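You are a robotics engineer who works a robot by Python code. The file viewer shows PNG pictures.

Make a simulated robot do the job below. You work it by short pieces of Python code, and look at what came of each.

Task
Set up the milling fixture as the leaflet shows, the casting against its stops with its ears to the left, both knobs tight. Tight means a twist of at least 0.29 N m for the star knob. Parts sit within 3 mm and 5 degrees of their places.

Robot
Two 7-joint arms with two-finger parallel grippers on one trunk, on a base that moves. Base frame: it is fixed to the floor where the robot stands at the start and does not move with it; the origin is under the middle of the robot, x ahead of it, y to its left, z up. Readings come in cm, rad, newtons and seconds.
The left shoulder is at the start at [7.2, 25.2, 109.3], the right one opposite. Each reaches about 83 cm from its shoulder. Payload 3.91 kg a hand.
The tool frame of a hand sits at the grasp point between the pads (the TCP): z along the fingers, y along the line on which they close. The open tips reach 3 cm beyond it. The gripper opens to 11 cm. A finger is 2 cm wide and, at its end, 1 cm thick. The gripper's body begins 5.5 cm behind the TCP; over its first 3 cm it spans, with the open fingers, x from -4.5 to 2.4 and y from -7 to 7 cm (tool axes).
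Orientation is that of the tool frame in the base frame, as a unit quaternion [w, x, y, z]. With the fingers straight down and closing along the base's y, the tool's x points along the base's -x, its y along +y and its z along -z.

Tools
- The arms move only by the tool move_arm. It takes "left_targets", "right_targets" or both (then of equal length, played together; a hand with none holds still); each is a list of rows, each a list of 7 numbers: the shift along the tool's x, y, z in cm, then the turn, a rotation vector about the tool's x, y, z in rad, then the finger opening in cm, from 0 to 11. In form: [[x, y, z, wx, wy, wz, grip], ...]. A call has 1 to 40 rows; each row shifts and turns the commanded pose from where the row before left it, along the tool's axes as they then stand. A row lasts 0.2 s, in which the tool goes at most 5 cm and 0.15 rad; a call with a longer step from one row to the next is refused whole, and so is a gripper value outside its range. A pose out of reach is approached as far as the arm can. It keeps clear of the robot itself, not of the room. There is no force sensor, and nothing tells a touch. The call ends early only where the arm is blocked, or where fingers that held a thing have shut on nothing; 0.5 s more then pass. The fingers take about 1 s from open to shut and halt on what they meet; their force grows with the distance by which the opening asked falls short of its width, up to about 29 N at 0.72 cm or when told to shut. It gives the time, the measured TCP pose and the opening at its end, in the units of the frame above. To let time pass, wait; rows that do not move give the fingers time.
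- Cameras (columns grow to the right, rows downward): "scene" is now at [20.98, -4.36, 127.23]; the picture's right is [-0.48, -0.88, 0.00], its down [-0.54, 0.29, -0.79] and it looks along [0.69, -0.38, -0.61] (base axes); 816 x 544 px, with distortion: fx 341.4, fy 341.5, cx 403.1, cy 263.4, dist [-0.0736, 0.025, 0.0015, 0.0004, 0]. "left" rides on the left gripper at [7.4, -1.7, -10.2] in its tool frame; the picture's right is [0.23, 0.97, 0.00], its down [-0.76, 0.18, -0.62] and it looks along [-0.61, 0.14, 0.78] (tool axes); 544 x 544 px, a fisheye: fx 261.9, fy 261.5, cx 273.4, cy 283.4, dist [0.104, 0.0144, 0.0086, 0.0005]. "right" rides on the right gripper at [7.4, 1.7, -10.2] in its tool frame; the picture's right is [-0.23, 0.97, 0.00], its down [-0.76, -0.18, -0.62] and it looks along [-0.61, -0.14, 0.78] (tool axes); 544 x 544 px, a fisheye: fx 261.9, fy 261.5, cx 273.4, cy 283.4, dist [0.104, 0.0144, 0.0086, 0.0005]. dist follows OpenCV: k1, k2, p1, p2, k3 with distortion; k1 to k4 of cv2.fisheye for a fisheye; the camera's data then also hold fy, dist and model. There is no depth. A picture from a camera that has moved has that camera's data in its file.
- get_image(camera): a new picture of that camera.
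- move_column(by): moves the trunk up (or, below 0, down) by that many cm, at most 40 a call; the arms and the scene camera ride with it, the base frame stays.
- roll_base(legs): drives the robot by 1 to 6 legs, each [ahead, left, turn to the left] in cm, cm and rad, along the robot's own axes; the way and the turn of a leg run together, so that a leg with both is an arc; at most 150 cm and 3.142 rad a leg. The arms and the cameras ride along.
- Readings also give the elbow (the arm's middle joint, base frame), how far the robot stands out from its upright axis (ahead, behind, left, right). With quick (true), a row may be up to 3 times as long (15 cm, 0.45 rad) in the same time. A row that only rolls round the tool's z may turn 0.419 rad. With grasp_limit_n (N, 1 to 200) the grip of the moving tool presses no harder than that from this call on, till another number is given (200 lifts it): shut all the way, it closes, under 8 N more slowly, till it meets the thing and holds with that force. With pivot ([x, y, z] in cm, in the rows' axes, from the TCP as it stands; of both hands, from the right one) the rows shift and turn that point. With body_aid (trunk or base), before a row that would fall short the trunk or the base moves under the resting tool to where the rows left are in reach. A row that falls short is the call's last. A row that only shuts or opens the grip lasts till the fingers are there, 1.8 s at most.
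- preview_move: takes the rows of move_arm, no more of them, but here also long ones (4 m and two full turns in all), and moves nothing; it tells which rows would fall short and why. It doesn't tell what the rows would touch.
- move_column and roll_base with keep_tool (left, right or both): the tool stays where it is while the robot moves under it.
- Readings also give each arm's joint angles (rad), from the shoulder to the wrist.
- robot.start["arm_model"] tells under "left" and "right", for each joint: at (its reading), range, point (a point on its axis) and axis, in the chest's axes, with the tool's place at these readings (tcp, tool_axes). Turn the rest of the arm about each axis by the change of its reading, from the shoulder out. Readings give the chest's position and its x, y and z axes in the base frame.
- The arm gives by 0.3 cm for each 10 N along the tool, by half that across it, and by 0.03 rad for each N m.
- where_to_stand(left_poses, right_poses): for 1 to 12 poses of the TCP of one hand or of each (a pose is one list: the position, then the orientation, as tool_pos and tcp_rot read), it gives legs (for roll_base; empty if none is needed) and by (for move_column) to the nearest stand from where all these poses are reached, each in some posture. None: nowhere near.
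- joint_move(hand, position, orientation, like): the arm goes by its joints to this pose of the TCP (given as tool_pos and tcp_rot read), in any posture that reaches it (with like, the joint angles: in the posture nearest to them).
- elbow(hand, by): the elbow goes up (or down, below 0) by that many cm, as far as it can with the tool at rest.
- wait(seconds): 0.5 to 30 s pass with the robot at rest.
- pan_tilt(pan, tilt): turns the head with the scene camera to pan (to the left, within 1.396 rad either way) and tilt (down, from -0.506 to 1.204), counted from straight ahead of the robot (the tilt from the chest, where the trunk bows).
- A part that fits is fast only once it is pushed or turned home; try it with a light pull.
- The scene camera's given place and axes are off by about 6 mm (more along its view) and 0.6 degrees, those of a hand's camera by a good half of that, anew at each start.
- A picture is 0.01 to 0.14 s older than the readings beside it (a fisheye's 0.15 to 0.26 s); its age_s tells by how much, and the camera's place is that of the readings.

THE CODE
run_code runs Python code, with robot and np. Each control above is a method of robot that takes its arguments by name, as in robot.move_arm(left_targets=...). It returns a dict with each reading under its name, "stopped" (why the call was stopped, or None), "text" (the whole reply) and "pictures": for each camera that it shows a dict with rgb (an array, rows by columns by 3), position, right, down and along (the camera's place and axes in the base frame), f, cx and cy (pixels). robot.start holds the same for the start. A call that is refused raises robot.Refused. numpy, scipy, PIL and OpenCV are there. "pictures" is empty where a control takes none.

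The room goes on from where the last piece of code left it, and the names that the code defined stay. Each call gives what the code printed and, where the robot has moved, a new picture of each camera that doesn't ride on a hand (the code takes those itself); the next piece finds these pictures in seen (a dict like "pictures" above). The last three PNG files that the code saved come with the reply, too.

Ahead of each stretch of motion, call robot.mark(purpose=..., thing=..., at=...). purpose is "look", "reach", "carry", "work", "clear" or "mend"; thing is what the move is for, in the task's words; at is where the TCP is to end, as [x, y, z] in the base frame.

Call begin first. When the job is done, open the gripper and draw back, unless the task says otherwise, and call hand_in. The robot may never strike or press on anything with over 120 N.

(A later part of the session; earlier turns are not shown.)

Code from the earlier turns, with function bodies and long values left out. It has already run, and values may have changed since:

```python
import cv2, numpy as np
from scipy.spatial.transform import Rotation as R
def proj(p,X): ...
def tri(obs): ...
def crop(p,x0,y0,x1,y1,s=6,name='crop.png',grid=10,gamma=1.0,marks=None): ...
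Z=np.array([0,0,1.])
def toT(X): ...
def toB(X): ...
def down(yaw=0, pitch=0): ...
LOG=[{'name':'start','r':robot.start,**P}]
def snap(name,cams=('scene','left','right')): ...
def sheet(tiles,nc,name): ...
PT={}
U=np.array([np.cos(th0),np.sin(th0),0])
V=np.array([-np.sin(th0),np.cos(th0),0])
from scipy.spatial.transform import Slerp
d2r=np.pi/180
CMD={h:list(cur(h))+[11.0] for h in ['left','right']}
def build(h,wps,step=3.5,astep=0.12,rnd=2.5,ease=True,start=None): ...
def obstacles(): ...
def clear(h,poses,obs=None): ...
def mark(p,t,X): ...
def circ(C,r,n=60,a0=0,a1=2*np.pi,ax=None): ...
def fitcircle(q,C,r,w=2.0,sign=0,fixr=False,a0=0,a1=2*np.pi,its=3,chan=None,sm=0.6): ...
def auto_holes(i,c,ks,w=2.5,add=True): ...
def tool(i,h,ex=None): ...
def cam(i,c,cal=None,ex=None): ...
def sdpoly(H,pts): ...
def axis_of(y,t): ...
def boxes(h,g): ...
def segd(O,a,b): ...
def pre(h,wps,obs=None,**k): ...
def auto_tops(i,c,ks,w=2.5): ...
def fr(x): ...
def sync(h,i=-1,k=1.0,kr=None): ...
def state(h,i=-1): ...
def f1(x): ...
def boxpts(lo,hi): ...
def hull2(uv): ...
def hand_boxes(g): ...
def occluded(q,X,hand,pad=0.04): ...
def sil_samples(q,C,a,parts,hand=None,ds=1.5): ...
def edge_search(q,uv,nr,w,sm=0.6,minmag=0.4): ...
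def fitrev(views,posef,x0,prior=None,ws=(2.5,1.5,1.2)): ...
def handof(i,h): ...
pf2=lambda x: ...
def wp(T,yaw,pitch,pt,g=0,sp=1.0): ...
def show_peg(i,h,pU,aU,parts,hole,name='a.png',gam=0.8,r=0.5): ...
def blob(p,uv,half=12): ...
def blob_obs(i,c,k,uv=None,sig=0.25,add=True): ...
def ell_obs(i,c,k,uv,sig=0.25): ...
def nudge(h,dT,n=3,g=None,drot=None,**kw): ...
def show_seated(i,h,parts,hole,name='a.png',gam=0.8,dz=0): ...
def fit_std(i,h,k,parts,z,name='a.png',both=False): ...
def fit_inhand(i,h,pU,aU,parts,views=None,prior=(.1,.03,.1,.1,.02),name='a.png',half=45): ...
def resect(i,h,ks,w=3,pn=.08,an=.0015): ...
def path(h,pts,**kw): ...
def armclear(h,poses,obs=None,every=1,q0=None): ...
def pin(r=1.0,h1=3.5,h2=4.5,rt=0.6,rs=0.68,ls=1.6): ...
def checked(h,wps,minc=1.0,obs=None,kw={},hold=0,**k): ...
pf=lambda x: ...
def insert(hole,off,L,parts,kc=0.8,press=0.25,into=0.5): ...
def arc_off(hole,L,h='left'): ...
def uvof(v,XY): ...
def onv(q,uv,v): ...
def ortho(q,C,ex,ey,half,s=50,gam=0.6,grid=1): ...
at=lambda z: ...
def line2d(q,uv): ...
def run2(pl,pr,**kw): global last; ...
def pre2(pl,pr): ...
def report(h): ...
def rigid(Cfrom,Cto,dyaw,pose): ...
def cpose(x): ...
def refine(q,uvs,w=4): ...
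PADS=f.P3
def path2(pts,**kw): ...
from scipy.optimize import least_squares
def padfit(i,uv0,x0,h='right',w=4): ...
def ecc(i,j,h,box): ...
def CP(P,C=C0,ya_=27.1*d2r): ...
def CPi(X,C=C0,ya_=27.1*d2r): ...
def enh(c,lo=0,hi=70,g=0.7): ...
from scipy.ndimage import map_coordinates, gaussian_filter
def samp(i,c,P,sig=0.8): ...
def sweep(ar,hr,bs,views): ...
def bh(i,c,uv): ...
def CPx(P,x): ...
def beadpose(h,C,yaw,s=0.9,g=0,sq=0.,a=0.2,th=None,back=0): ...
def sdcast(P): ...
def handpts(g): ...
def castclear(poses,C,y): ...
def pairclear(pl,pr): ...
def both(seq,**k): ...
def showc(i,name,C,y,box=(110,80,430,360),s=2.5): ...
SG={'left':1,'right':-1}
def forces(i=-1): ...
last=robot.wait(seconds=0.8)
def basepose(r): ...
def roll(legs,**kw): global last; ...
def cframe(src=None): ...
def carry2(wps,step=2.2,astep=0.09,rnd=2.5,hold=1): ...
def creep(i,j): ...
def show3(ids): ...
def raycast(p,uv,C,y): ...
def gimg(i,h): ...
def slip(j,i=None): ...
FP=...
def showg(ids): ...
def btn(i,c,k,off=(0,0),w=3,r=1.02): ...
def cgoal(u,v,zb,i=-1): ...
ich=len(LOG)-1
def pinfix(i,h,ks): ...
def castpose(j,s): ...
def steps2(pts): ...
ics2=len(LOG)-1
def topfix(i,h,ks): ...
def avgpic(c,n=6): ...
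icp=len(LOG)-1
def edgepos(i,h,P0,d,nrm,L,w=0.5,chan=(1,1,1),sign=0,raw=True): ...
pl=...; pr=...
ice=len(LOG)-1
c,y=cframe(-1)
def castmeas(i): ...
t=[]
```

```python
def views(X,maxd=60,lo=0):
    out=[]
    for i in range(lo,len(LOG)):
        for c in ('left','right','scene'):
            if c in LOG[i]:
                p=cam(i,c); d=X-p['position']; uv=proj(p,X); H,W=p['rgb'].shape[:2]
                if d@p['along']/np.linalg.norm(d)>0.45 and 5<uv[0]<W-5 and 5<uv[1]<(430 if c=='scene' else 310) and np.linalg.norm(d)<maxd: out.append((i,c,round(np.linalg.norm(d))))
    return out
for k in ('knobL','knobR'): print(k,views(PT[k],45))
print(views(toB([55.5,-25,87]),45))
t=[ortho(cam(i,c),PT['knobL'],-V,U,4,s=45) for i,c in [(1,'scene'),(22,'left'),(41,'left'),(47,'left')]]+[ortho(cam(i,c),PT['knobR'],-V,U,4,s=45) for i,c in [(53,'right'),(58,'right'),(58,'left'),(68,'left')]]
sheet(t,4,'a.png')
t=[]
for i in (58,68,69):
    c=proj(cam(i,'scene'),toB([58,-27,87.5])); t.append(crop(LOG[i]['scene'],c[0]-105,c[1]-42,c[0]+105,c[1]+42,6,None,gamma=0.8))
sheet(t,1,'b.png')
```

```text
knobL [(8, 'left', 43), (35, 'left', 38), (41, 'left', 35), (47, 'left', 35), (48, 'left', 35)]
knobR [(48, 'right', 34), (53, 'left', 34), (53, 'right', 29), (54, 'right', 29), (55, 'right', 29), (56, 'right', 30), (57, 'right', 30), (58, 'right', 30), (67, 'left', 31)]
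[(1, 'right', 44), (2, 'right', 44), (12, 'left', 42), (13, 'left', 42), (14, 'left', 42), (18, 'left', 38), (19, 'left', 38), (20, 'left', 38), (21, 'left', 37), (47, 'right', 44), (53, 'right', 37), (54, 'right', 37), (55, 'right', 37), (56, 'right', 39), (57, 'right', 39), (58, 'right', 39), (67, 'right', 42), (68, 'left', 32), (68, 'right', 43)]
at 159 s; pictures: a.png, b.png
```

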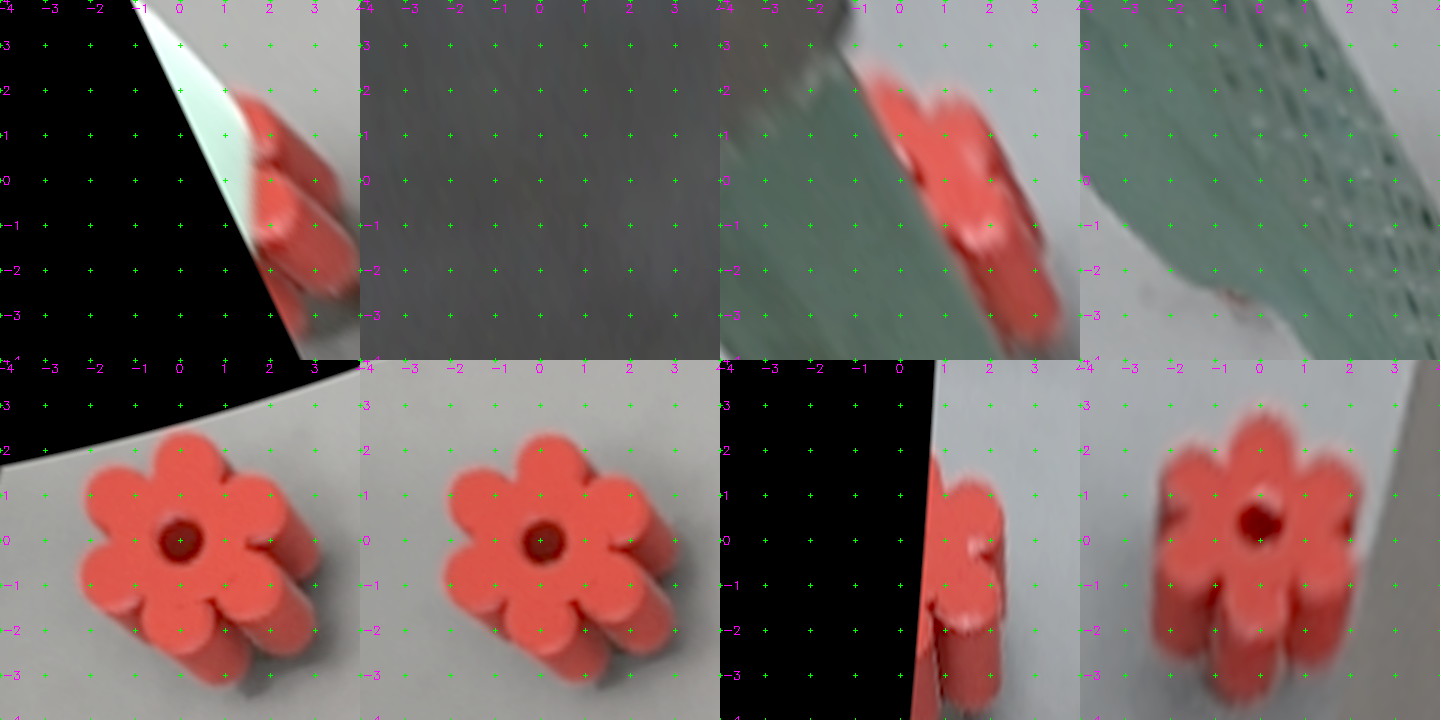

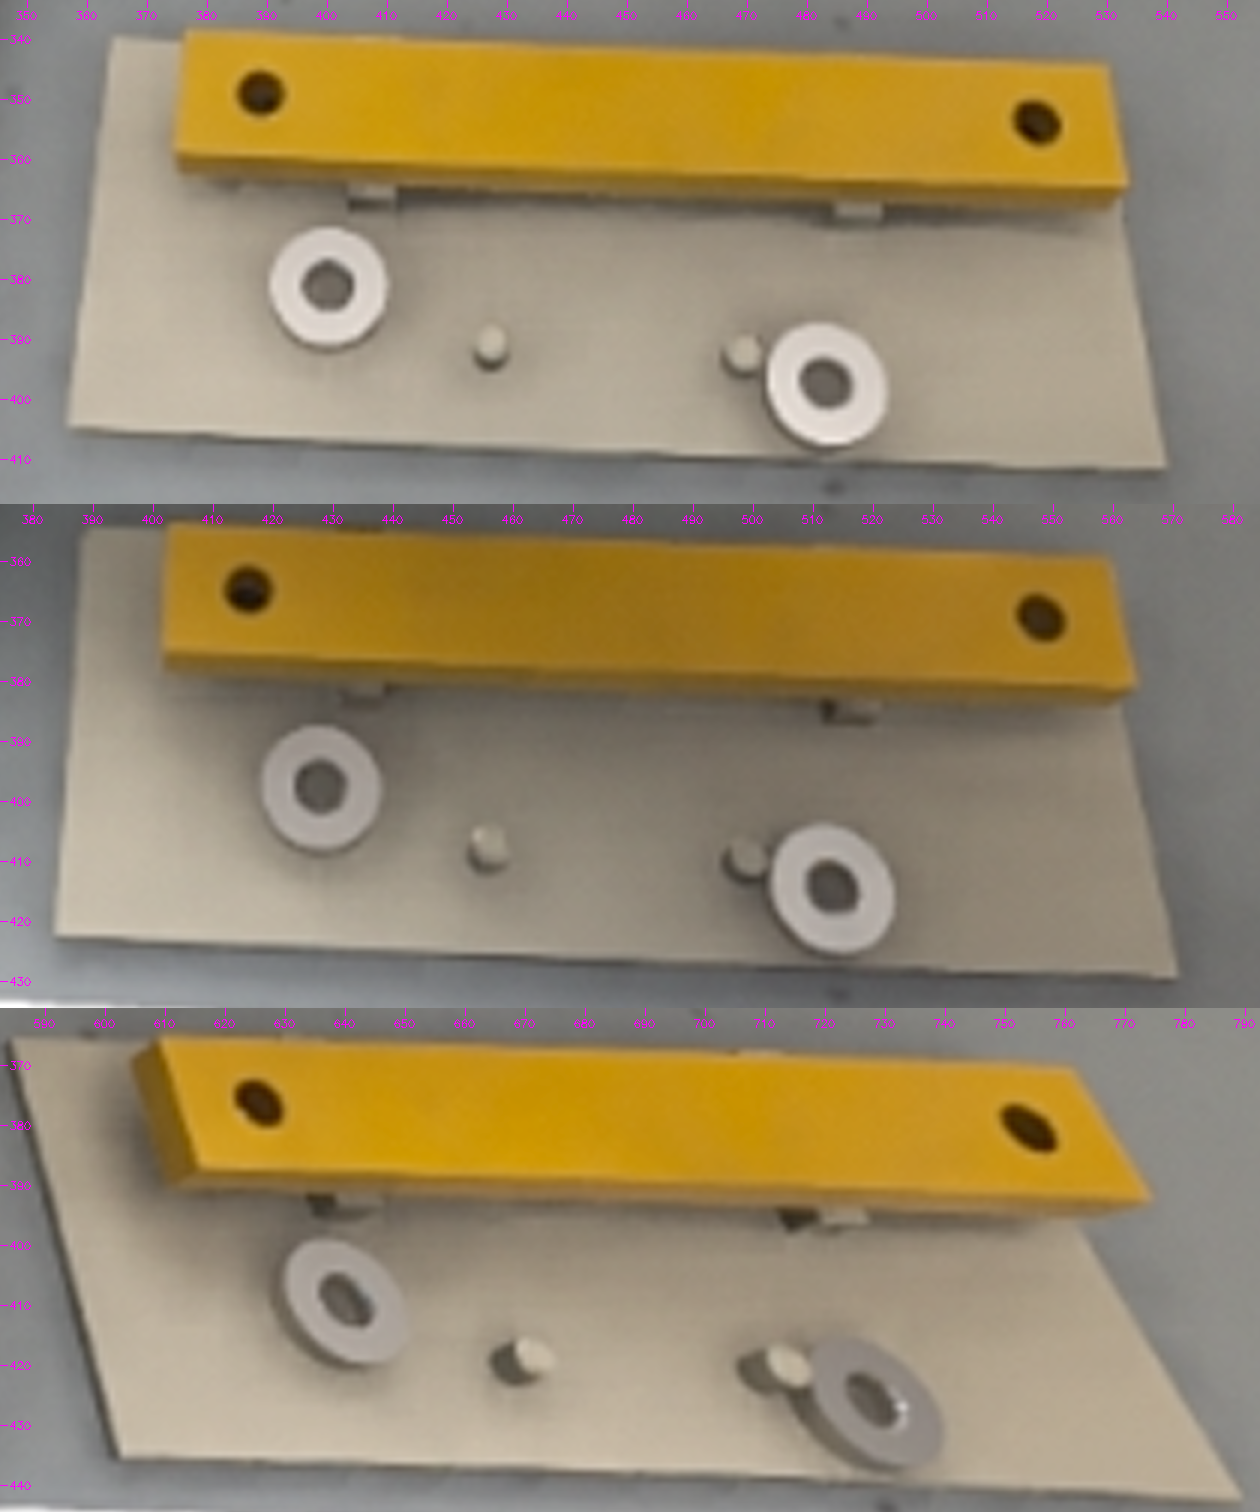

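```python
def t3(a,b,c=None):
    o=[(cam(58,'scene'),a),(cam(69,'scene'),b)]+([(cam(68,'scene'),c)] if c else []); X,r=tri(o); return toT(X).round(2),r
print('board FL',t3((357,404.5),(602,435.3),(383.7,422.5)),'FR',t3((540,411.5),(789,442),(570.5,429.3)))
print('bar FL',t3((375,359),(615.7,387),(402,375)),'FR',t3((533.3,364.5),(774.3,392),(564,380.7)),'BL',t3((376.5,338.5),(609.3,365.3),(403,353.7)),'BR',t3((530,344.3),(761.5,370.7),(559.7,359.7)))
print('bar bottom FL',t3((375.7,362),(610.7,390)),'FR',t3((531,368),(766,395)))
print('pegs',t3((427.3,390.3),(671.5,418.3),(455.8,406.7)),t3((469.3,392.3),(713.7,420),(498.7,409.2)))
def circ3(ids,C,r,sign=0,w=2):
    C=np.array(C,float)
    for it in range(3):
        F=[fitcircle(cam(i,c),C,r,w=w,sign=sign) for i,c in ids]; C,res=tri([(cam(i,c),proj(cam(i,c),f[0])) for (i,c),f in zip(ids,F)]); r=np.median([f[1] for f in F])
    return C,r,res
ids=[(58,'scene'),(68,'scene'),(69,'scene'),(ice,'scene'),(46,'scene')]
for k,a,b in (('wL',(400.2,381),(640.2,409)),('wR',(483,397.3),(728.3,425.6))):
    C=toB(t3(a,b)[0]); C,r,res=circ3(ids[:4],C,0.62,sign=1,w=1.5); PT[k]=C; print(k,toT(C),r,res,[round(fitcircle(cam(i,c),C,1.5,w=2)[1],2) for i,c in ids[:2]])
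def knobparts(q,C,ph,r0=1.6,rl=0.8,H=2.7,a=Z,e1=U):
    e2=np.cross(a,e1); return [np.vstack([circ(C+r0*(np.cos(ph+k*np.pi/3)*e1+np.sin(ph+k*np.pi/3)*e2)-s*a,rl,32,ax=(e1,e2)) for s in (0,H)]) for k in range(6)]+[np.vstack([circ(C-s*a,1.55,32,ax=(e1,e2)) for s in (0,H)])]
def redness(q):
    im=q['rgb'].astype(float); return (im[...,0]-0.5*(im[...,1]+im[...,2]))/(im.sum(2)/3+20)
def knobcontour(q,C,th=0.35):
    uv=proj(q,C-1.2*Z); rr=int(5*q['f']/np.linalg.norm(C-q['position'])*1.6); x0,y0=max(0,int(uv[0])-rr),max(0,int(uv[1])-rr)
    m=cv2.resize(redness(q)[y0:y0+2*rr,x0:x0+2*rr],None,fx=6,fy=6,interpolation=cv2.INTER_CUBIC)>th
    cs=max(cv2.findContours(m.astype(np.uint8),cv2.RETR_EXTERNAL,cv2.CHAIN_APPROX_NONE)[0],key=len)[::4,0]; return (cs+0.5)/6-0.5+[x0,y0]
def knobsd(q,pts,*a,**k):
    return np.min([sdpoly(cv2.convexHull(proj(q,P).astype(np.float32))[:,0],pts) for P in knobparts(q,*a,**k)],0)
def knobfit(ids,C,free=False,H=2.7,ztop=None):
    Q=[(cam(i,c),knobcontour(cam(i,c),C)) for i,c in ids]; c=toT(C); best=None; z=c[2] if ztop is None else ztop
    for ph in (0,0.35,0.7):
        f=(lambda x:np.concatenate([knobsd(q,p,toB([x[0],x[1],x[3]]),x[2],x[4],x[5],x[6]) for q,p in Q])) if free else (lambda x:np.concatenate([knobsd(q,p,toB([x[0],x[1],z]),x[2],1.6,x[3],H) for q,p in Q]))
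        s=least_squares(f,[c[0],c[1],ph+1.047]+([c[2],1.6,0.8,2.7] if free else [0.8]),loss='soft_l1',f_scale=0.3,diff_step=2e-4)
        if best is None or s.cost<best.cost: best=s
    x=best.x.copy(); x[2]=(x[2]/d2r+30)%60-30; print(ids,x.round(2),'res',np.median(np.abs(best.fun)).round(2)); return x
kR=knobfit([(53,'right'),(58,'right'),(68,'left'),(58,'scene'),(ice,'scene')],PT['knobR'],free=True)
kL=knobfit([(68,'scene'),(69,'scene'),(ice,'scene')],PT['knobL'],ztop=kR[3],H=kR[6])
```

```text
board FL (array([ 53.72, -13.51,  86.39]), [0.037, 0.01, 0.028]) FR (array([ 53.76, -39.45,  86.53]), [0.035, 0.039, 0.064])
bar FL (array([ 59.53, -15.76,  89.28]), [0.017, 0.012, 0.006]) FR (array([ 59.56, -38.63,  89.41]), [0.021, 0.033, 0.034]) BL (array([ 62.66, -15.73,  89.4 ]), [0.023, 0.005, 0.027]) BR (array([ 62.64, -38.67,  89.44]), [0.032, 0.009, 0.033])
bar bottom FL (array([ 59.57, -15.77,  87.87]), [0.024, 0.024]) FR (array([ 59.57, -38.72,  87.98]), [0.005, 0.005])
pegs (array([ 55.9 , -23.42,  87.69]), [0.05, 0.012, 0.043]) (array([ 55.81, -29.36,  87.75]), [0.035, 0.046, 0.027])
wL [ 57.096 -19.536  87.36 ] 0.6183149133791166 [0.012, 0.012, 0.014, 0.016] [np.float64(1.4), np.float64(1.39)]
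wR [ 55.277 -31.399  87.282] 0.5793908092617863 [0.009, 0.009, 0.004, 0.004] [np.float64(1.41), np.float64(1.41)]
[(53, 'right'), (58, 'right'), (68, 'left'), (58, 'scene'), (73, 'scene')] [ 97.89 -22.16  -3.73  88.64   1.67   0.83   1.38] res 0.29
[(68, 'scene'), (69, 'scene'), (73, 'scene')] [82.06 50.46 13.29  0.88] res 0.16
at 159 s; pictures: none, as the robot has not moved
```

```python
PT['knobR']=toB([97.89,-22.16,88.65]); PT['knobL']=toB([82.0,50.42,88.65]); phR=-3.7; phL=13.3
CF=toB([63.8,6.65,90.79]); yF=90.2*d2r
_obs0=obstacles
def obstacles():
    o=_obs0(); P=[(a,b,h) for a in (2.9,4.4) for b in (-5.2,-3.9,-2.6,2.6,3.9,5.2) for h in (14.4,13,11,9,7)]+[(a,b,12.4) for a in (-4.3,-1.8) for b in (-3,0,3)]+[(a,b,h) for a in (-3.4,-1.5,0.5) for b in (-4.9,4.9) for h in (10,7,4)]
    o['cast']=np.c_[CP(P,CF,yF),np.full(len(P),0.3)]; return o
bc=(PT['barL']+PT['barR'])/2; bT=toT(bc); Mb=down(-90*d2r,0); Xb=toB([bT[0],bT[1]+0.35,90.72])
Mk=down(phL*d2r,0); Xk=PT['knobL']+1.3*Z
P2={}
for h in SG:
    p0,M0,_=CMD[h]; p1=p0+toB([-SG[h]*0.8,-0.08,-0.05])
    P2[h]=[(0.5*(p0+p1),M0,0),(p1,M0,0),(p1,M0,4.4)]
    up=p1+3.5*Z-0.85*M0[:,2]
    if h=='left': w=[(up,M0,4.4,0.6),(toB([56.5,8.5,112]),Slerp([0,1],R.from_matrix([M0,Mk]))(0.05).as_matrix(),4.4),(toB([58,24,113]),Slerp([0,1],R.from_matrix([M0,Mk]))(0.35).as_matrix(),5),(Xk+8*Z,Mk,6.4),(Xk+4.3*Z,Mk,6.4,0.7)]
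    else: w=[(up,M0,4.4,0.6),(toB([70.5,5.5,112]),M0,4.4),(toB([69,-10,112]),Slerp([0,1],R.from_matrix([M0,Mb]))(0.5).as_matrix(),4.6),(Xb+8*Z,Mb,5),(Xb+4.2*Z,Mb,5,0.7)]
    P2[h]+=build(h,w,step=3.8,astep=0.135,rnd=2.5,start=(p1,M0,4.4))[1]
    print(h,len(P2[h]),castclear(P2[h][2:10],CF,yF),clear(h,P2[h][4:]),armclear(h,P2[h]))
n=max(map(len,P2.values()))+1; P2={h:v+[v[-1]]*(n-len(v)) for h,v in P2.items()}
print(pairclear(P2['left'][:10],P2['right'][:10]))
pre2(P2['left'],P2['right'])
```

```text
left 24 [(0.78, 3), (0.78, 3), (0.78, 3), (1.1, 5), (2.62, 5), (3.67, 5), (4.26, 5), (6.54, 5)] {'sL': (4.32, 4, 'fin'), 'sR': (8.05, 0, 'fin'), 'leaf': (12.2, 14, 'fin'), 'cast': (0.62, 0, 'fin')} ({'sL': (9.7, 0), 'sR': (15.7, 0), 'leaf': (17.4, 23), 'cast': (9.3, 0)}, array([ 1.815,  0.959, -1.639,  1.51 ,  1.525, -1.423,  0.799]))
right 20 [(0.78, 9), (0.48, 9), (0.72, 9), (1.77, 6), (3.39, 6), (6.08, 3), (6.28, 3), (8.08, 3)] {'sL': (7.1, 0, 'fin'), 'sR': (3.44, 5, 'fin'), 'leaf': (11.36, 0, 'body'), 'cast': (0.38, 0, 'fin')} ({'sL': (14.8, 0), 'sR': (10.1, 0), 'leaf': (10.2, 2), 'cast': (11.3, 0)}, array([ 2.052,  1.525, -1.936,  2.25 , -1.706,  1.394, -0.846]))
[2.9, 3.7, 1.7, 1.9, 2.3, 3.2, 4.8, 7.2, 10.4, 14.4]
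25 left hand would fall short: row 7, 8 (row 7: the arm would meet the robot's body; short by 2.8 cm and 0.052 rad; another posture of the arm reaches the last pose; with body_aid the robot looks for a place from which the rows are in reach)
at 159 s; pictures: scene
```

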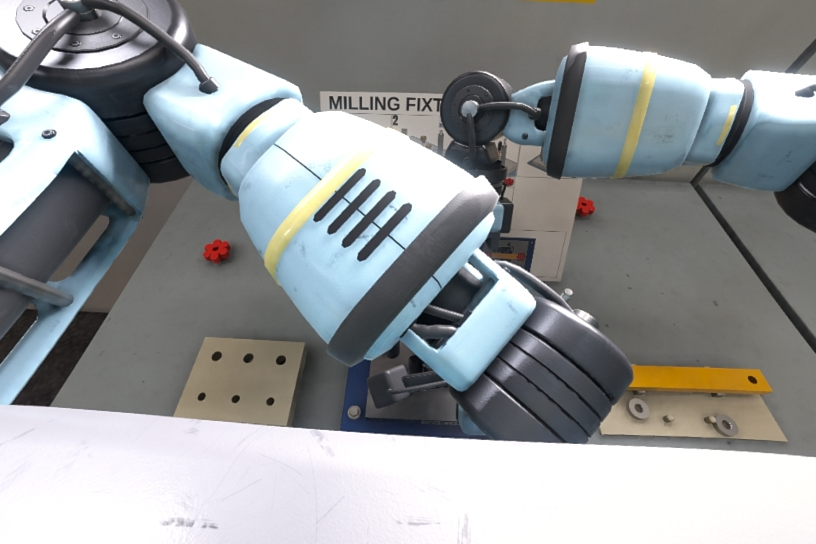

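```python
if not globals().get('_fixed'):
    for h in SG: CMD[h][0]=CMD[h][0]+toB([0.13,-0.08,0])
    _fixed=True
P2={}
for h in SG:
    p0,M0,_=CMD[h]; p1=p0+toB([-SG[h]*0.78,-0.04,-0.05])
    P2[h]=[(0.5*(p0+p1),M0,0),(p1,M0,0),(p1,M0,4.4)]
    up=p1+3.0*Z-0.85*M0[:,2]
    if h=='left':
        Mu=lambda y,p:R.from_rotvec(-V*p*d2r).as_matrix()@down(y*d2r,0)
        w=[(up+0.25*U,Mu(-90,24),4.4,0.6),(toB([57.6,7.6,109.8]),Mu(-88,12),4.4),(toB([58,23,112]),Mu(-60,3),5),(Xk+8*Z,Mk,6.4),(Xk+4.3*Z,Mk,6.4,0.7)]
    else: w=[(up,M0,4.4,0.7),(toB([72,5.5,111]),M0,4.4),(toB([70,-10,112]),Slerp([0,1],R.from_matrix([M0,Mb]))(0.5).as_matrix(),4.6),(Xb+8*Z,Mb,5),(Xb+4.2*Z,Mb,5,0.7)]
    P2[h]+=build(h,w,step=3.8,astep=0.135,rnd=2.5,start=(p1,M0,4.4))[1]
    cc=castclear(P2[h][2:10],CF,yF); print(h,len(P2[h]),cc,clear(h,P2[h][4:]),armclear(h,P2[h])); assert min(cc)[0]>0.35
n=max(map(len,P2.values()))+1; P2={h:v+[v[-1]]*(n-len(v)) for h,v in P2.items()}
pc=pairclear(P2['left'][:10],P2['right'][:10]); print(pc); assert min(pc)>1
assert pre2(P2['left'],P2['right'])
mark('clear','casting',P2['left'][2][0]); run2(P2['left'][:3],P2['right'][:3])
assert min(last[h+'_finger_gap'] for h in SG)>4
mark('reach','clamp bar (right hand) and left star knob (left hand)',Xb); run2(P2['left'][3:],P2['right'][3:])
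snap('above bar'); iab=len(LOG)-1; state('left'); state('right')
crop(LOG[-1]['scene'],370,230,590,430,5,'a.png',gamma=0.55,grid=20,marks=proj(cam(-1,'scene'),np.r_[CP(PADS,CF,yF),FP]))
BC=np.array([bc+a*1.55*U+b*11.47*V-c*Z for a in (-1,1) for b in (-1,-0.5,0,0.5,1) for c in (0,1.5)])
sheet([crop(LOG[-1]['left'],100,20,460,380,2.2,None,grid=20,marks=proj(cam(-1,'left'),PT['knobL'])),crop(LOG[-1]['right'],100,20,460,380,2.2,None,grid=20,marks=proj(cam(-1,'right'),np.r_[BC,[PT['barL'],PT['wL'],PT['wR']]]))],2,'b.png')
```

```text
left 24 [(0.74, 3), (0.7, 9), (0.73, 3), (1.11, 5), (1.47, 5), (2.3, 5), (3.58, 5), (6.33, 5)] {'sL': (1.64, 4, 'fin'), 'sR': (7.93, 0, 'fin'), 'leaf': (12.02, 14, 'fin'), 'cast': (0.58, 0, 'fin')} ({'sL': (9.6, 0), 'sR': (15.5, 0), 'leaf': (17.4, 23), 'cast': (9.3, 0)}, array([ 1.802,  0.96 , -1.62 ,  1.51 ,  1.517, -1.431,  0.798]))
right 20 [(0.74, 3), (0.55, 9), (0.72, 3), (2.33, 6), (4.73, 6), (6.15, 3), (6.82, 3), (8.98, 3)] {'sL': (7.32, 0, 'fin'), 'sR': (3.83, 5, 'fin'), 'leaf': (11.32, 0, 'body'), 'cast': (0.73, 0, 'fin')} ({'sL': (15.0, 0), 'sR': (10.1, 0), 'leaf': (10.1, 2), 'cast': (11.4, 0)}, array([ 2.056,  1.524, -1.94 ,  2.25 , -1.706,  1.394, -0.846]))
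[2.9, 3.7, 1.7, 1.9, 2.5, 4.3, 5.4, 6.7, 9.6, 14.4]
25 every row is in reach
left t 159.9 tcp(T) [ 58.564   7.003 102.16 ] err [-0.032  0.096  0.022] rot err mrad [ 0.2 -3.9  3.6] gap 4.41 stopped None q [2.136, -0.108, -1.744, 2.15, 1.255, -1.627, 0.724]
right t 159.9 tcp(T) [ 68.912   7.037 102.02 ] err [ 0.026  0.054 -0.118] rot err mrad [ 0.9 -1.5  0.5] gap 4.4 stopped None q [2.026, 0.333, -1.78, 1.56, -0.972, 1.611, -0.419]
left t 164.4 tcp(T) [81.555 50.437 94.44 ] err [-0.445  0.017  0.19 ] rot err mrad [-1.7  3.6  8. ] gap 6.4 stopped None q [1.796, 0.97, -1.6, 1.525, 1.515, -1.443, 0.81]
right t 164.4 tcp(T) [ 61.163 -26.778  95.01 ] err [0.04 0.1  0.09] rot err mrad [-0.9  2.7  5. ] gap 5.02 stopped None q [2.028, 1.513, -1.908, 2.244, -1.7, 1.398, -0.846]
est [81.618 50.387 94.418] est-cmd [-0.382 -0.033  0.168] [-2.096  1.866  7.584]
est [ 61.23  -26.71   94.928] est-cmd [0.107 0.168 0.008] [0.35  4.384 4.583]
at 164 s; pictures: scene, a.png, b.png
```

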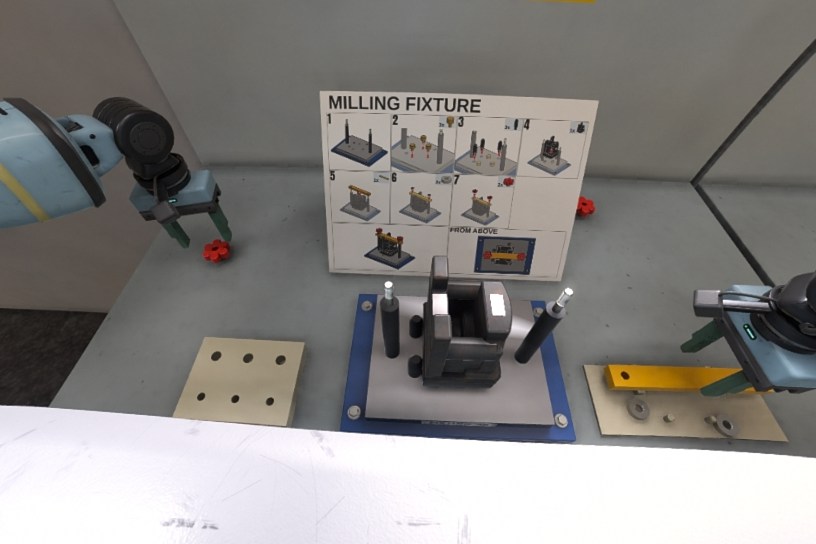

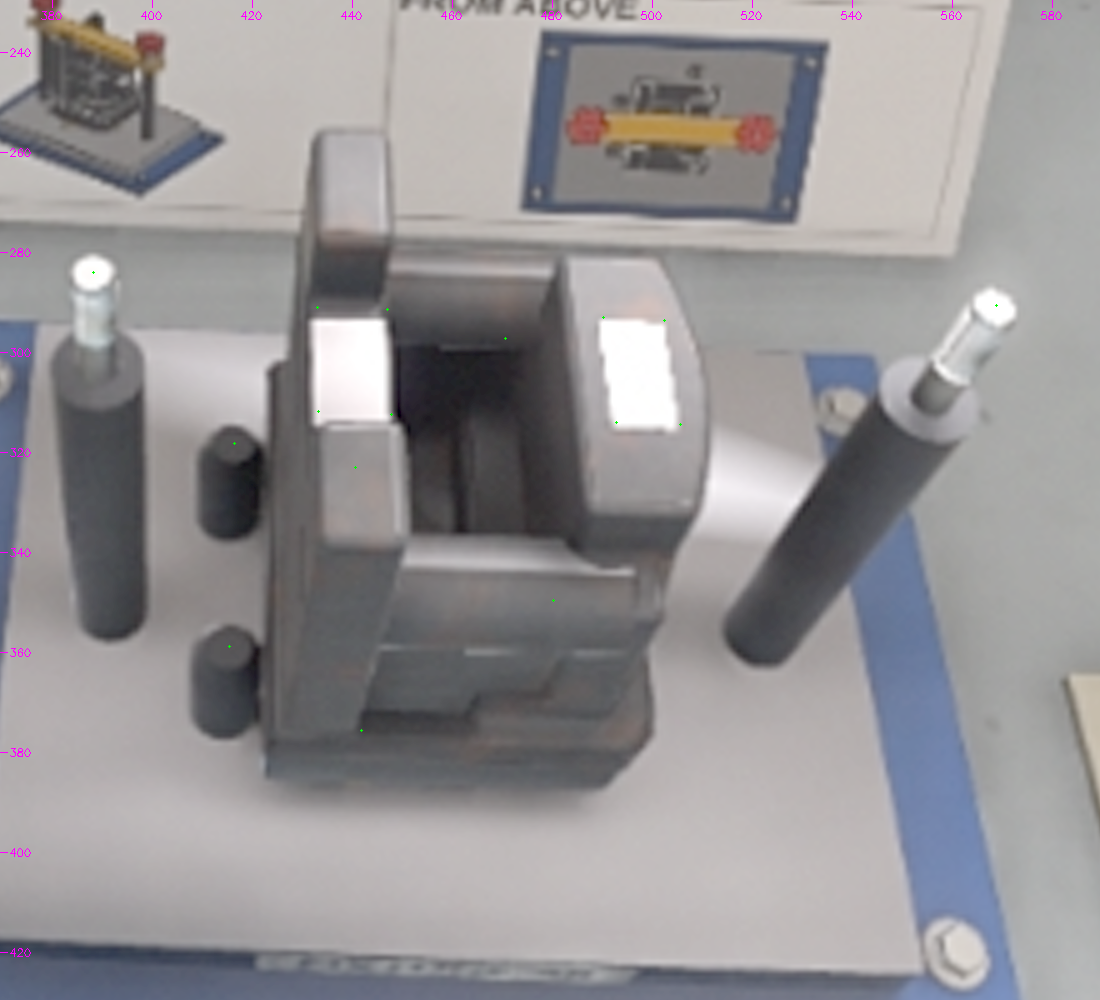

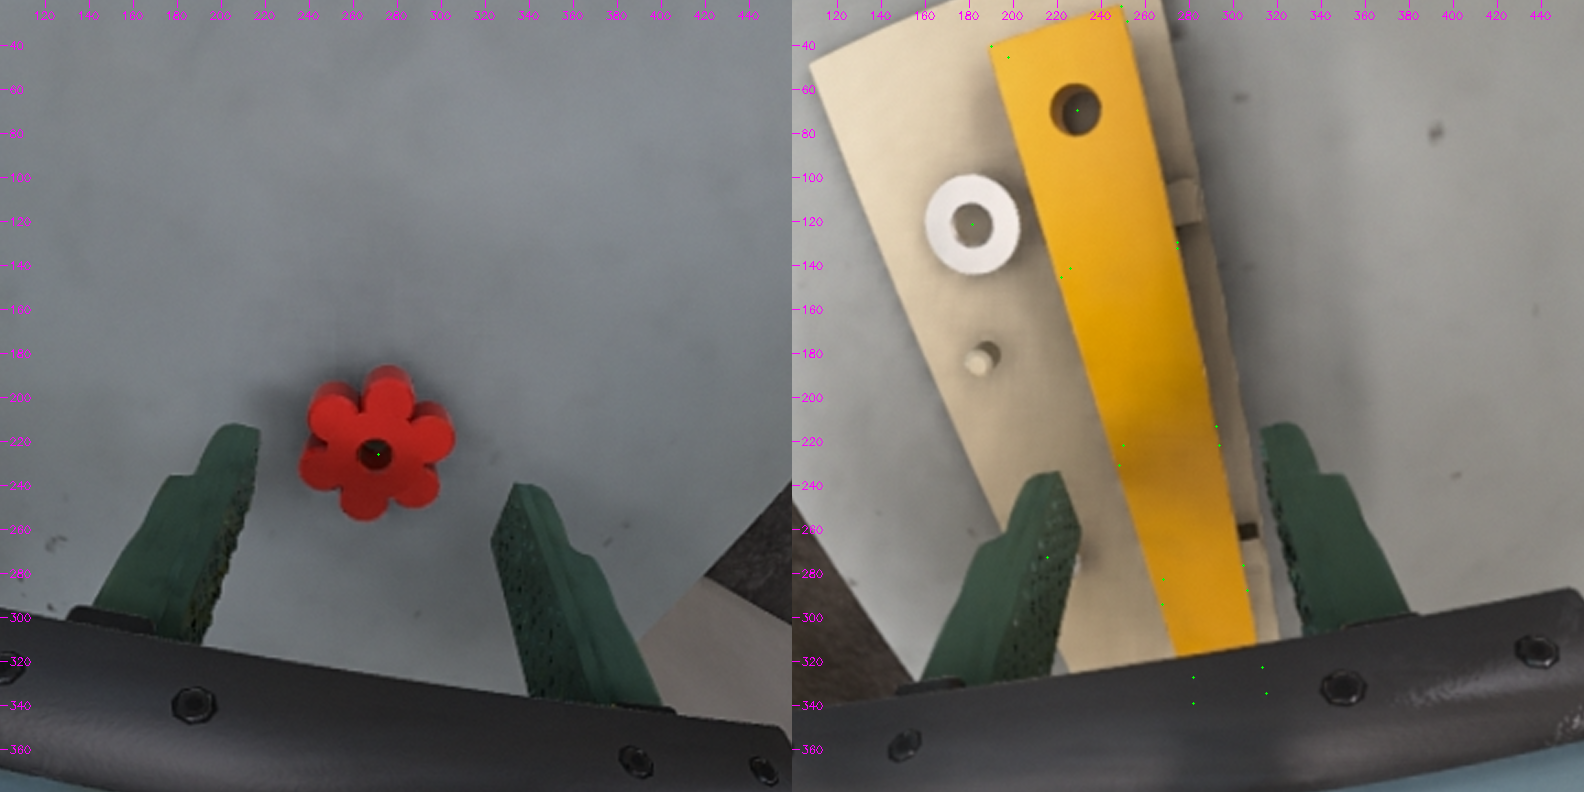

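```python
Ck,r,res,_=fitcircle(cam(iab,'left'),PT['knobL'],0.5,w=3,sign=1,chan=(1,0,0)); print(toT(Ck),r,res)
k2=knobfit([(iab,'left')],PT['knobL'],H=1.4)
print(toT(tri([(cam(iab,'left'),proj(cam(iab,'left'),Ck)),(cam(iab,'scene'),proj(cam(iab,'scene'),fitcircle(cam(iab,'scene'),PT['knobL'],0.5,w=1.5,sign=1,chan=(1,0,0))[0]))])[0]))
auto_holes(iab,'right',['barL'],add=False); auto_holes(iab,'scene',['barL'],add=False)
sync('left',k=0.8,kr=0.9); sync('right',k=0.6,kr=0.8)
PT['knobL']=0.6*Ck+0.4*PT['knobL']; phL=k2[2]; assert abs(phL-13.3)<4
Mk=down(phL*d2r,0); Xk=PT['knobL']+1.25*Z
pl=build('left',[(Xk,Mk,6.0)],step=1.8)[1]; pr=build('right',[(Xb,Mb,4.6)],step=1.8)[1]; n=max(len(pl),len(pr))+1
pl+= [pl[-1]]*(n-len(pl))+[(Xk,Mk,0)]; pr+=[pr[-1]]*(n-len(pr))+[(Xb,Mb,0)]
run2(pl,pr,grasp_limit_n=200)
snap('grasp bar'); igb=len(LOG)-1; state('left'); state('right')
auto_holes(igb,'right',['barL'],add=False); auto_holes(igb,'scene',['barL'],add=False)
Ck,r,res,_=fitcircle(cam(igb,'left'),PT['knobL'],0.5,w=3,sign=1,chan=(1,0,0)); t,M=tool(igb,'left'); kinL=(Ck-t)@M; print(toT(Ck),r,res,kinL)
sheet([crop(LOG[-1]['left'],100,0,460,360,2.2,None,grid=20,marks=proj(cam(-1,'left'),Ck)),crop(LOG[-1]['right'],100,0,460,360,2.2,None,grid=20,marks=proj(cam(-1,'right'),np.r_[BC,[PT['barL'],PT['wL'],PT['wR']]]))],2,'b.png')
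```

```text
[82.071 50.365 88.65 ] 0.5288656776060956 0.15851694197746158
[(74, 'left')] [82.09 50.39 13.79  0.81] res 0.35
[81.954 50.362 88.795]
74 right barL d [-0.038  0.008] r 0.601 res 0.08 60
74 scene barL d [-0.025 -0.003] r 0.577 res 0.08 60
left t 166.5 tcp(T) [81.898 50.548 89.78 ] err [-0.145  0.161 -0.12 ] rot err mrad [-0.9 -2.7 -0.5] gap 4.44 stopped None q [1.721, 0.937, -1.641, 1.464, 1.482, -1.339, 0.791]
right t 166.5 tcp(T) [ 61.021 -26.938  90.82 ] err [-0.103 -0.059  0.1  ] rot err mrad [ 0.  -4.5 -3.9] gap 3.2 stopped None q [1.934, 1.489, -1.958, 2.215, -1.796, 1.278, -0.82]
est [81.896 50.588 89.719] est-cmd [-0.147  0.201 -0.181] [-0.268 -3.469 -1.433]
est [ 61.003 -26.832  90.884] est-cmd [-0.12   0.047  0.164] [ 1.174 -5.382 -3.291]
75 right barL d [-0.118 -0.007] r 0.605 res 0.08 60
75 scene barL d [-0.059  0.004] r 0.583 res 0.01 60
[82.011 50.601 88.65 ] 0.5229079066727409 0.1285809230634566 [-0.112 -0.014  1.069]
at 167 s; pictures: scene, b.png
```

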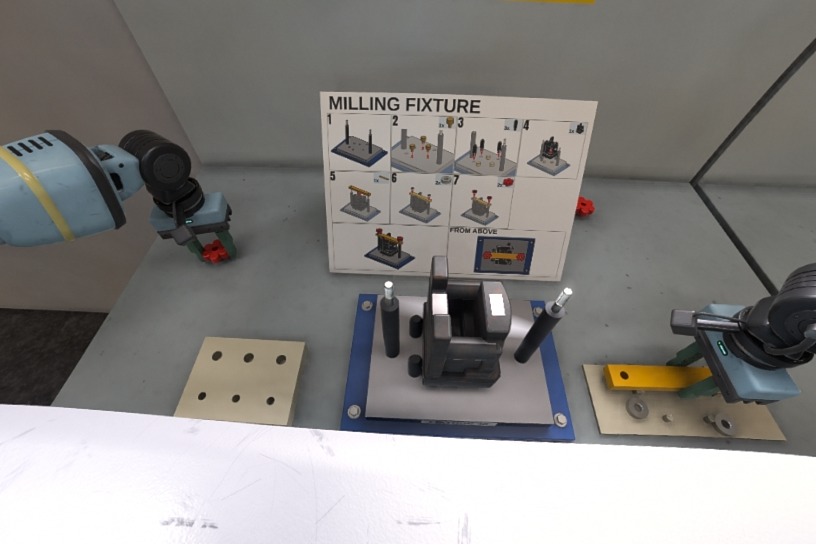

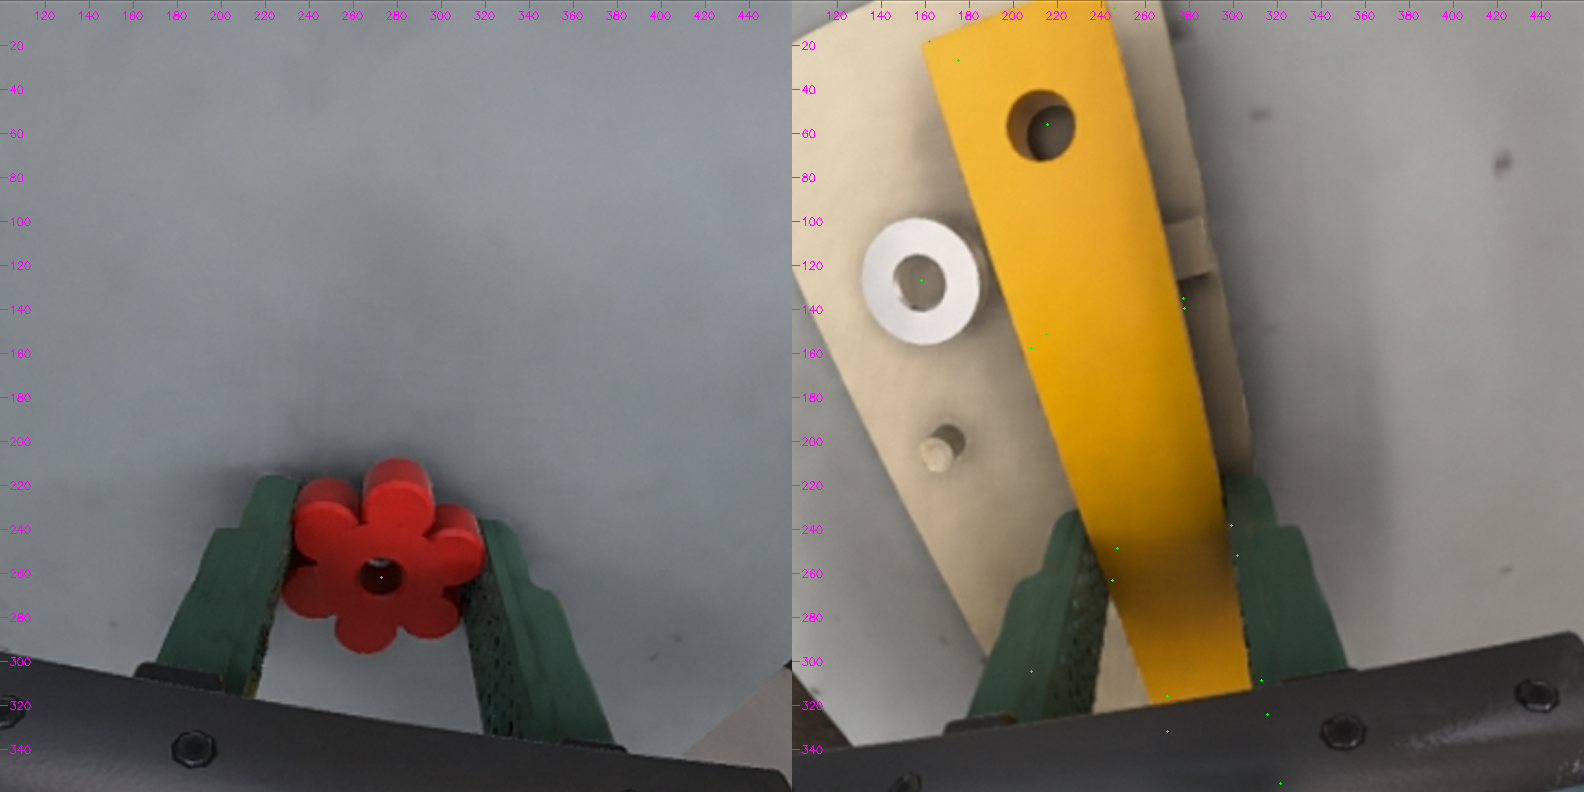

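```python
def barfit(i,zt=None):
    """bar in the right tool frame: left hole (top), direction to the right hole"""
    t,M=tool(i,'right'); q=cam(i,'right'); qq=dict(q); qq['position']=(q['position']-t)@M
    for k in ('right','down','along'): qq[k]=q[k]@M
    im=q['rgb'].astype(float); yl=(im[...,0]-im[...,2])/(im.sum(2)/3+10); x=np.array([9.12,0,1.52,0,0.]) if zt is None else zt.copy()
    def geo(x):
        Rm=R.from_rotvec([0,x[3],x[4]]).as_matrix(); o=x[:3]; L=np.r_[np.linspace(-7,0.5,30),np.linspace(-13,-11,6)]; a=np.linspace(0,2*np.pi,40,endpoint=False)
        P=np.r_[np.c_[L,0*L+1.6,0*L],np.c_[L,0*L-1.6,0*L],np.c_[0.585*np.cos(a),0.585*np.sin(a),0*a]]
        N=np.r_[np.tile([0,1,0],(36,1)),np.tile([0,-1,0],(36,1)),-np.c_[np.cos(a),np.sin(a),0*a]]
        return o+P@Rm.T,N@Rm.T,np.cross(N,[0,0,1])@Rm.T
    for w in (6,3,1.5):
        P,N,Tg=geo(x); uv=proj(qq,P); tg=proj(qq,P+0.01*Tg)-uv; n=np.c_[tg[:,1],-tg[:,0]]; n/=np.linalg.norm(n,axis=1)[:,None]; n*=np.sign(((proj(qq,P+0.01*N)-uv)*n).sum(1))[:,None]
        s=np.arange(-w-2,w+2,0.1); xy=uv[:,None]+s[None,:,None]*n[:,None]
        v=np.r_[map_coordinates(im[...,0]-im[...,2],[xy[:72,:,1],xy[:72,:,0]],order=1,mode='nearest'),map_coordinates(im[...,0],[xy[72:,:,1],xy[72:,:,0]],order=1,mode='nearest')]
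        d=-gaussian_filter(np.gradient(v,axis=1),(0,6)); d[:,np.abs(s)>w]=-1e9; pts=uv+s[d.argmax(1)][:,None]*n
        f=lambda y:np.r_[((proj(qq,geo(y)[0])-pts)*n).sum(1)]
        so=least_squares(f,x,loss='cauchy',f_scale=0.3); x=so.x
    print('bar in hand',x.round(4),'res',np.median(np.abs(so.fun)).round(2)); return x
xb0=barfit(igb)
t,M=tool(igb,'right'); hL_in=(fitcircle(cam(igb,'right'),PT['barL'],0.6,w=4,sign=1,chan=(1,0,0))[0]-t)@M; print(hL_in)
smid=(PT['sL']+PT['sR'])/2; dS=toT(PT['sL']-PT['sR']); ybar=np.degrees(np.arctan2(dS[1],dS[0]))-180; print(ybar)
Mb2=down(ybar*d2r,0); Xh=PT['sL']+(1.5+0.8)*Z-Mb2@[xb0[0],0,1.52]; print(toT(Xh))
p0,M0,_=CMD['right']
mark('carry','clamp bar over the two studs',Xh-4.4*Z)
checked('right',[(p0+2.5*Z,M0,0,0.5),(toB([62,-22.5,111.5]),Mb2,0),(Xh+1.6*Z-6*V,Mb2,0),(Xh+1.2*Z,Mb2,0,0.7),(Xh,Mb2,0,0.4)],hold=2,step=3.3,rnd=2)
snap('bar hover'); ibh=len(LOG)-1; state('right'); xb1=barfit(ibh,xb0)
def barholes(i,x):
    t,M=tool(i,'right'); Rm=R.from_rotvec([0,x[3],x[4]]).as_matrix(); return [t+M@(x[:3]+Rm@[d,0,0]) for d in (0,-19.0)]
H2=barholes(ibh,xb1); print([toT(a-PT[k]).round(2) for a,k in zip(H2,('sL','sR'))])
crop(LOG[-1]['scene'],360,220,620,360,5,'a.png',gamma=0.7,grid=20,marks=proj(cam(-1,'scene'),np.r_[H2,[PT['sL'],PT['sR']]]))
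crop(LOG[-1]['right'],100,0,400,340,3,'b.png',grid=20,marks=proj(cam(-1,'right'),np.r_[H2[:1],circ(PT['sL'],0.5,12)]));
```

```text
bar in hand [ 9.083 -0.022  1.429  0.023  0.001] res 0.17
[ 9.104 -0.049  1.544]
-89.80948162210845
[ 63.504   6.914 110.856]
20 {'sL': (7.6, 19, 'fin'), 'sR': (1.9, 13, 'fin'), 'leaf': (18.2, 0, 'body'), 'cast': (2.83, 19, 'fin')} {'sL': (18.3, 19), 'sR': (16.5, 19), 'leaf': (24.3, 0), 'cast': (19.6, 19)} [ 2.266  0.458 -1.632  2.085 -1.242  1.501  0.02 ]
right t 171.0 tcp(T) [ 63.355   6.764 110.89 ] err [-0.149 -0.15   0.034] rot err mrad [ 2.7 -3.6  0.8] gap 3.2 stopped None q [2.306, 0.459, -1.665, 2.094, -1.223, 1.466, 0.014]
est [ 63.409   6.841 110.939] est-cmd [-0.095 -0.073  0.084] [ 2.844 -4.314  0.927]
bar in hand [ 9.068 -0.001  1.371 -0.007 -0.005] res 0.21
[array([-0.1 , -0.08,  2.56]), array([ 0.01, -0.07,  2.64])]
at 171 s; pictures: scene, a.png, b.png
```

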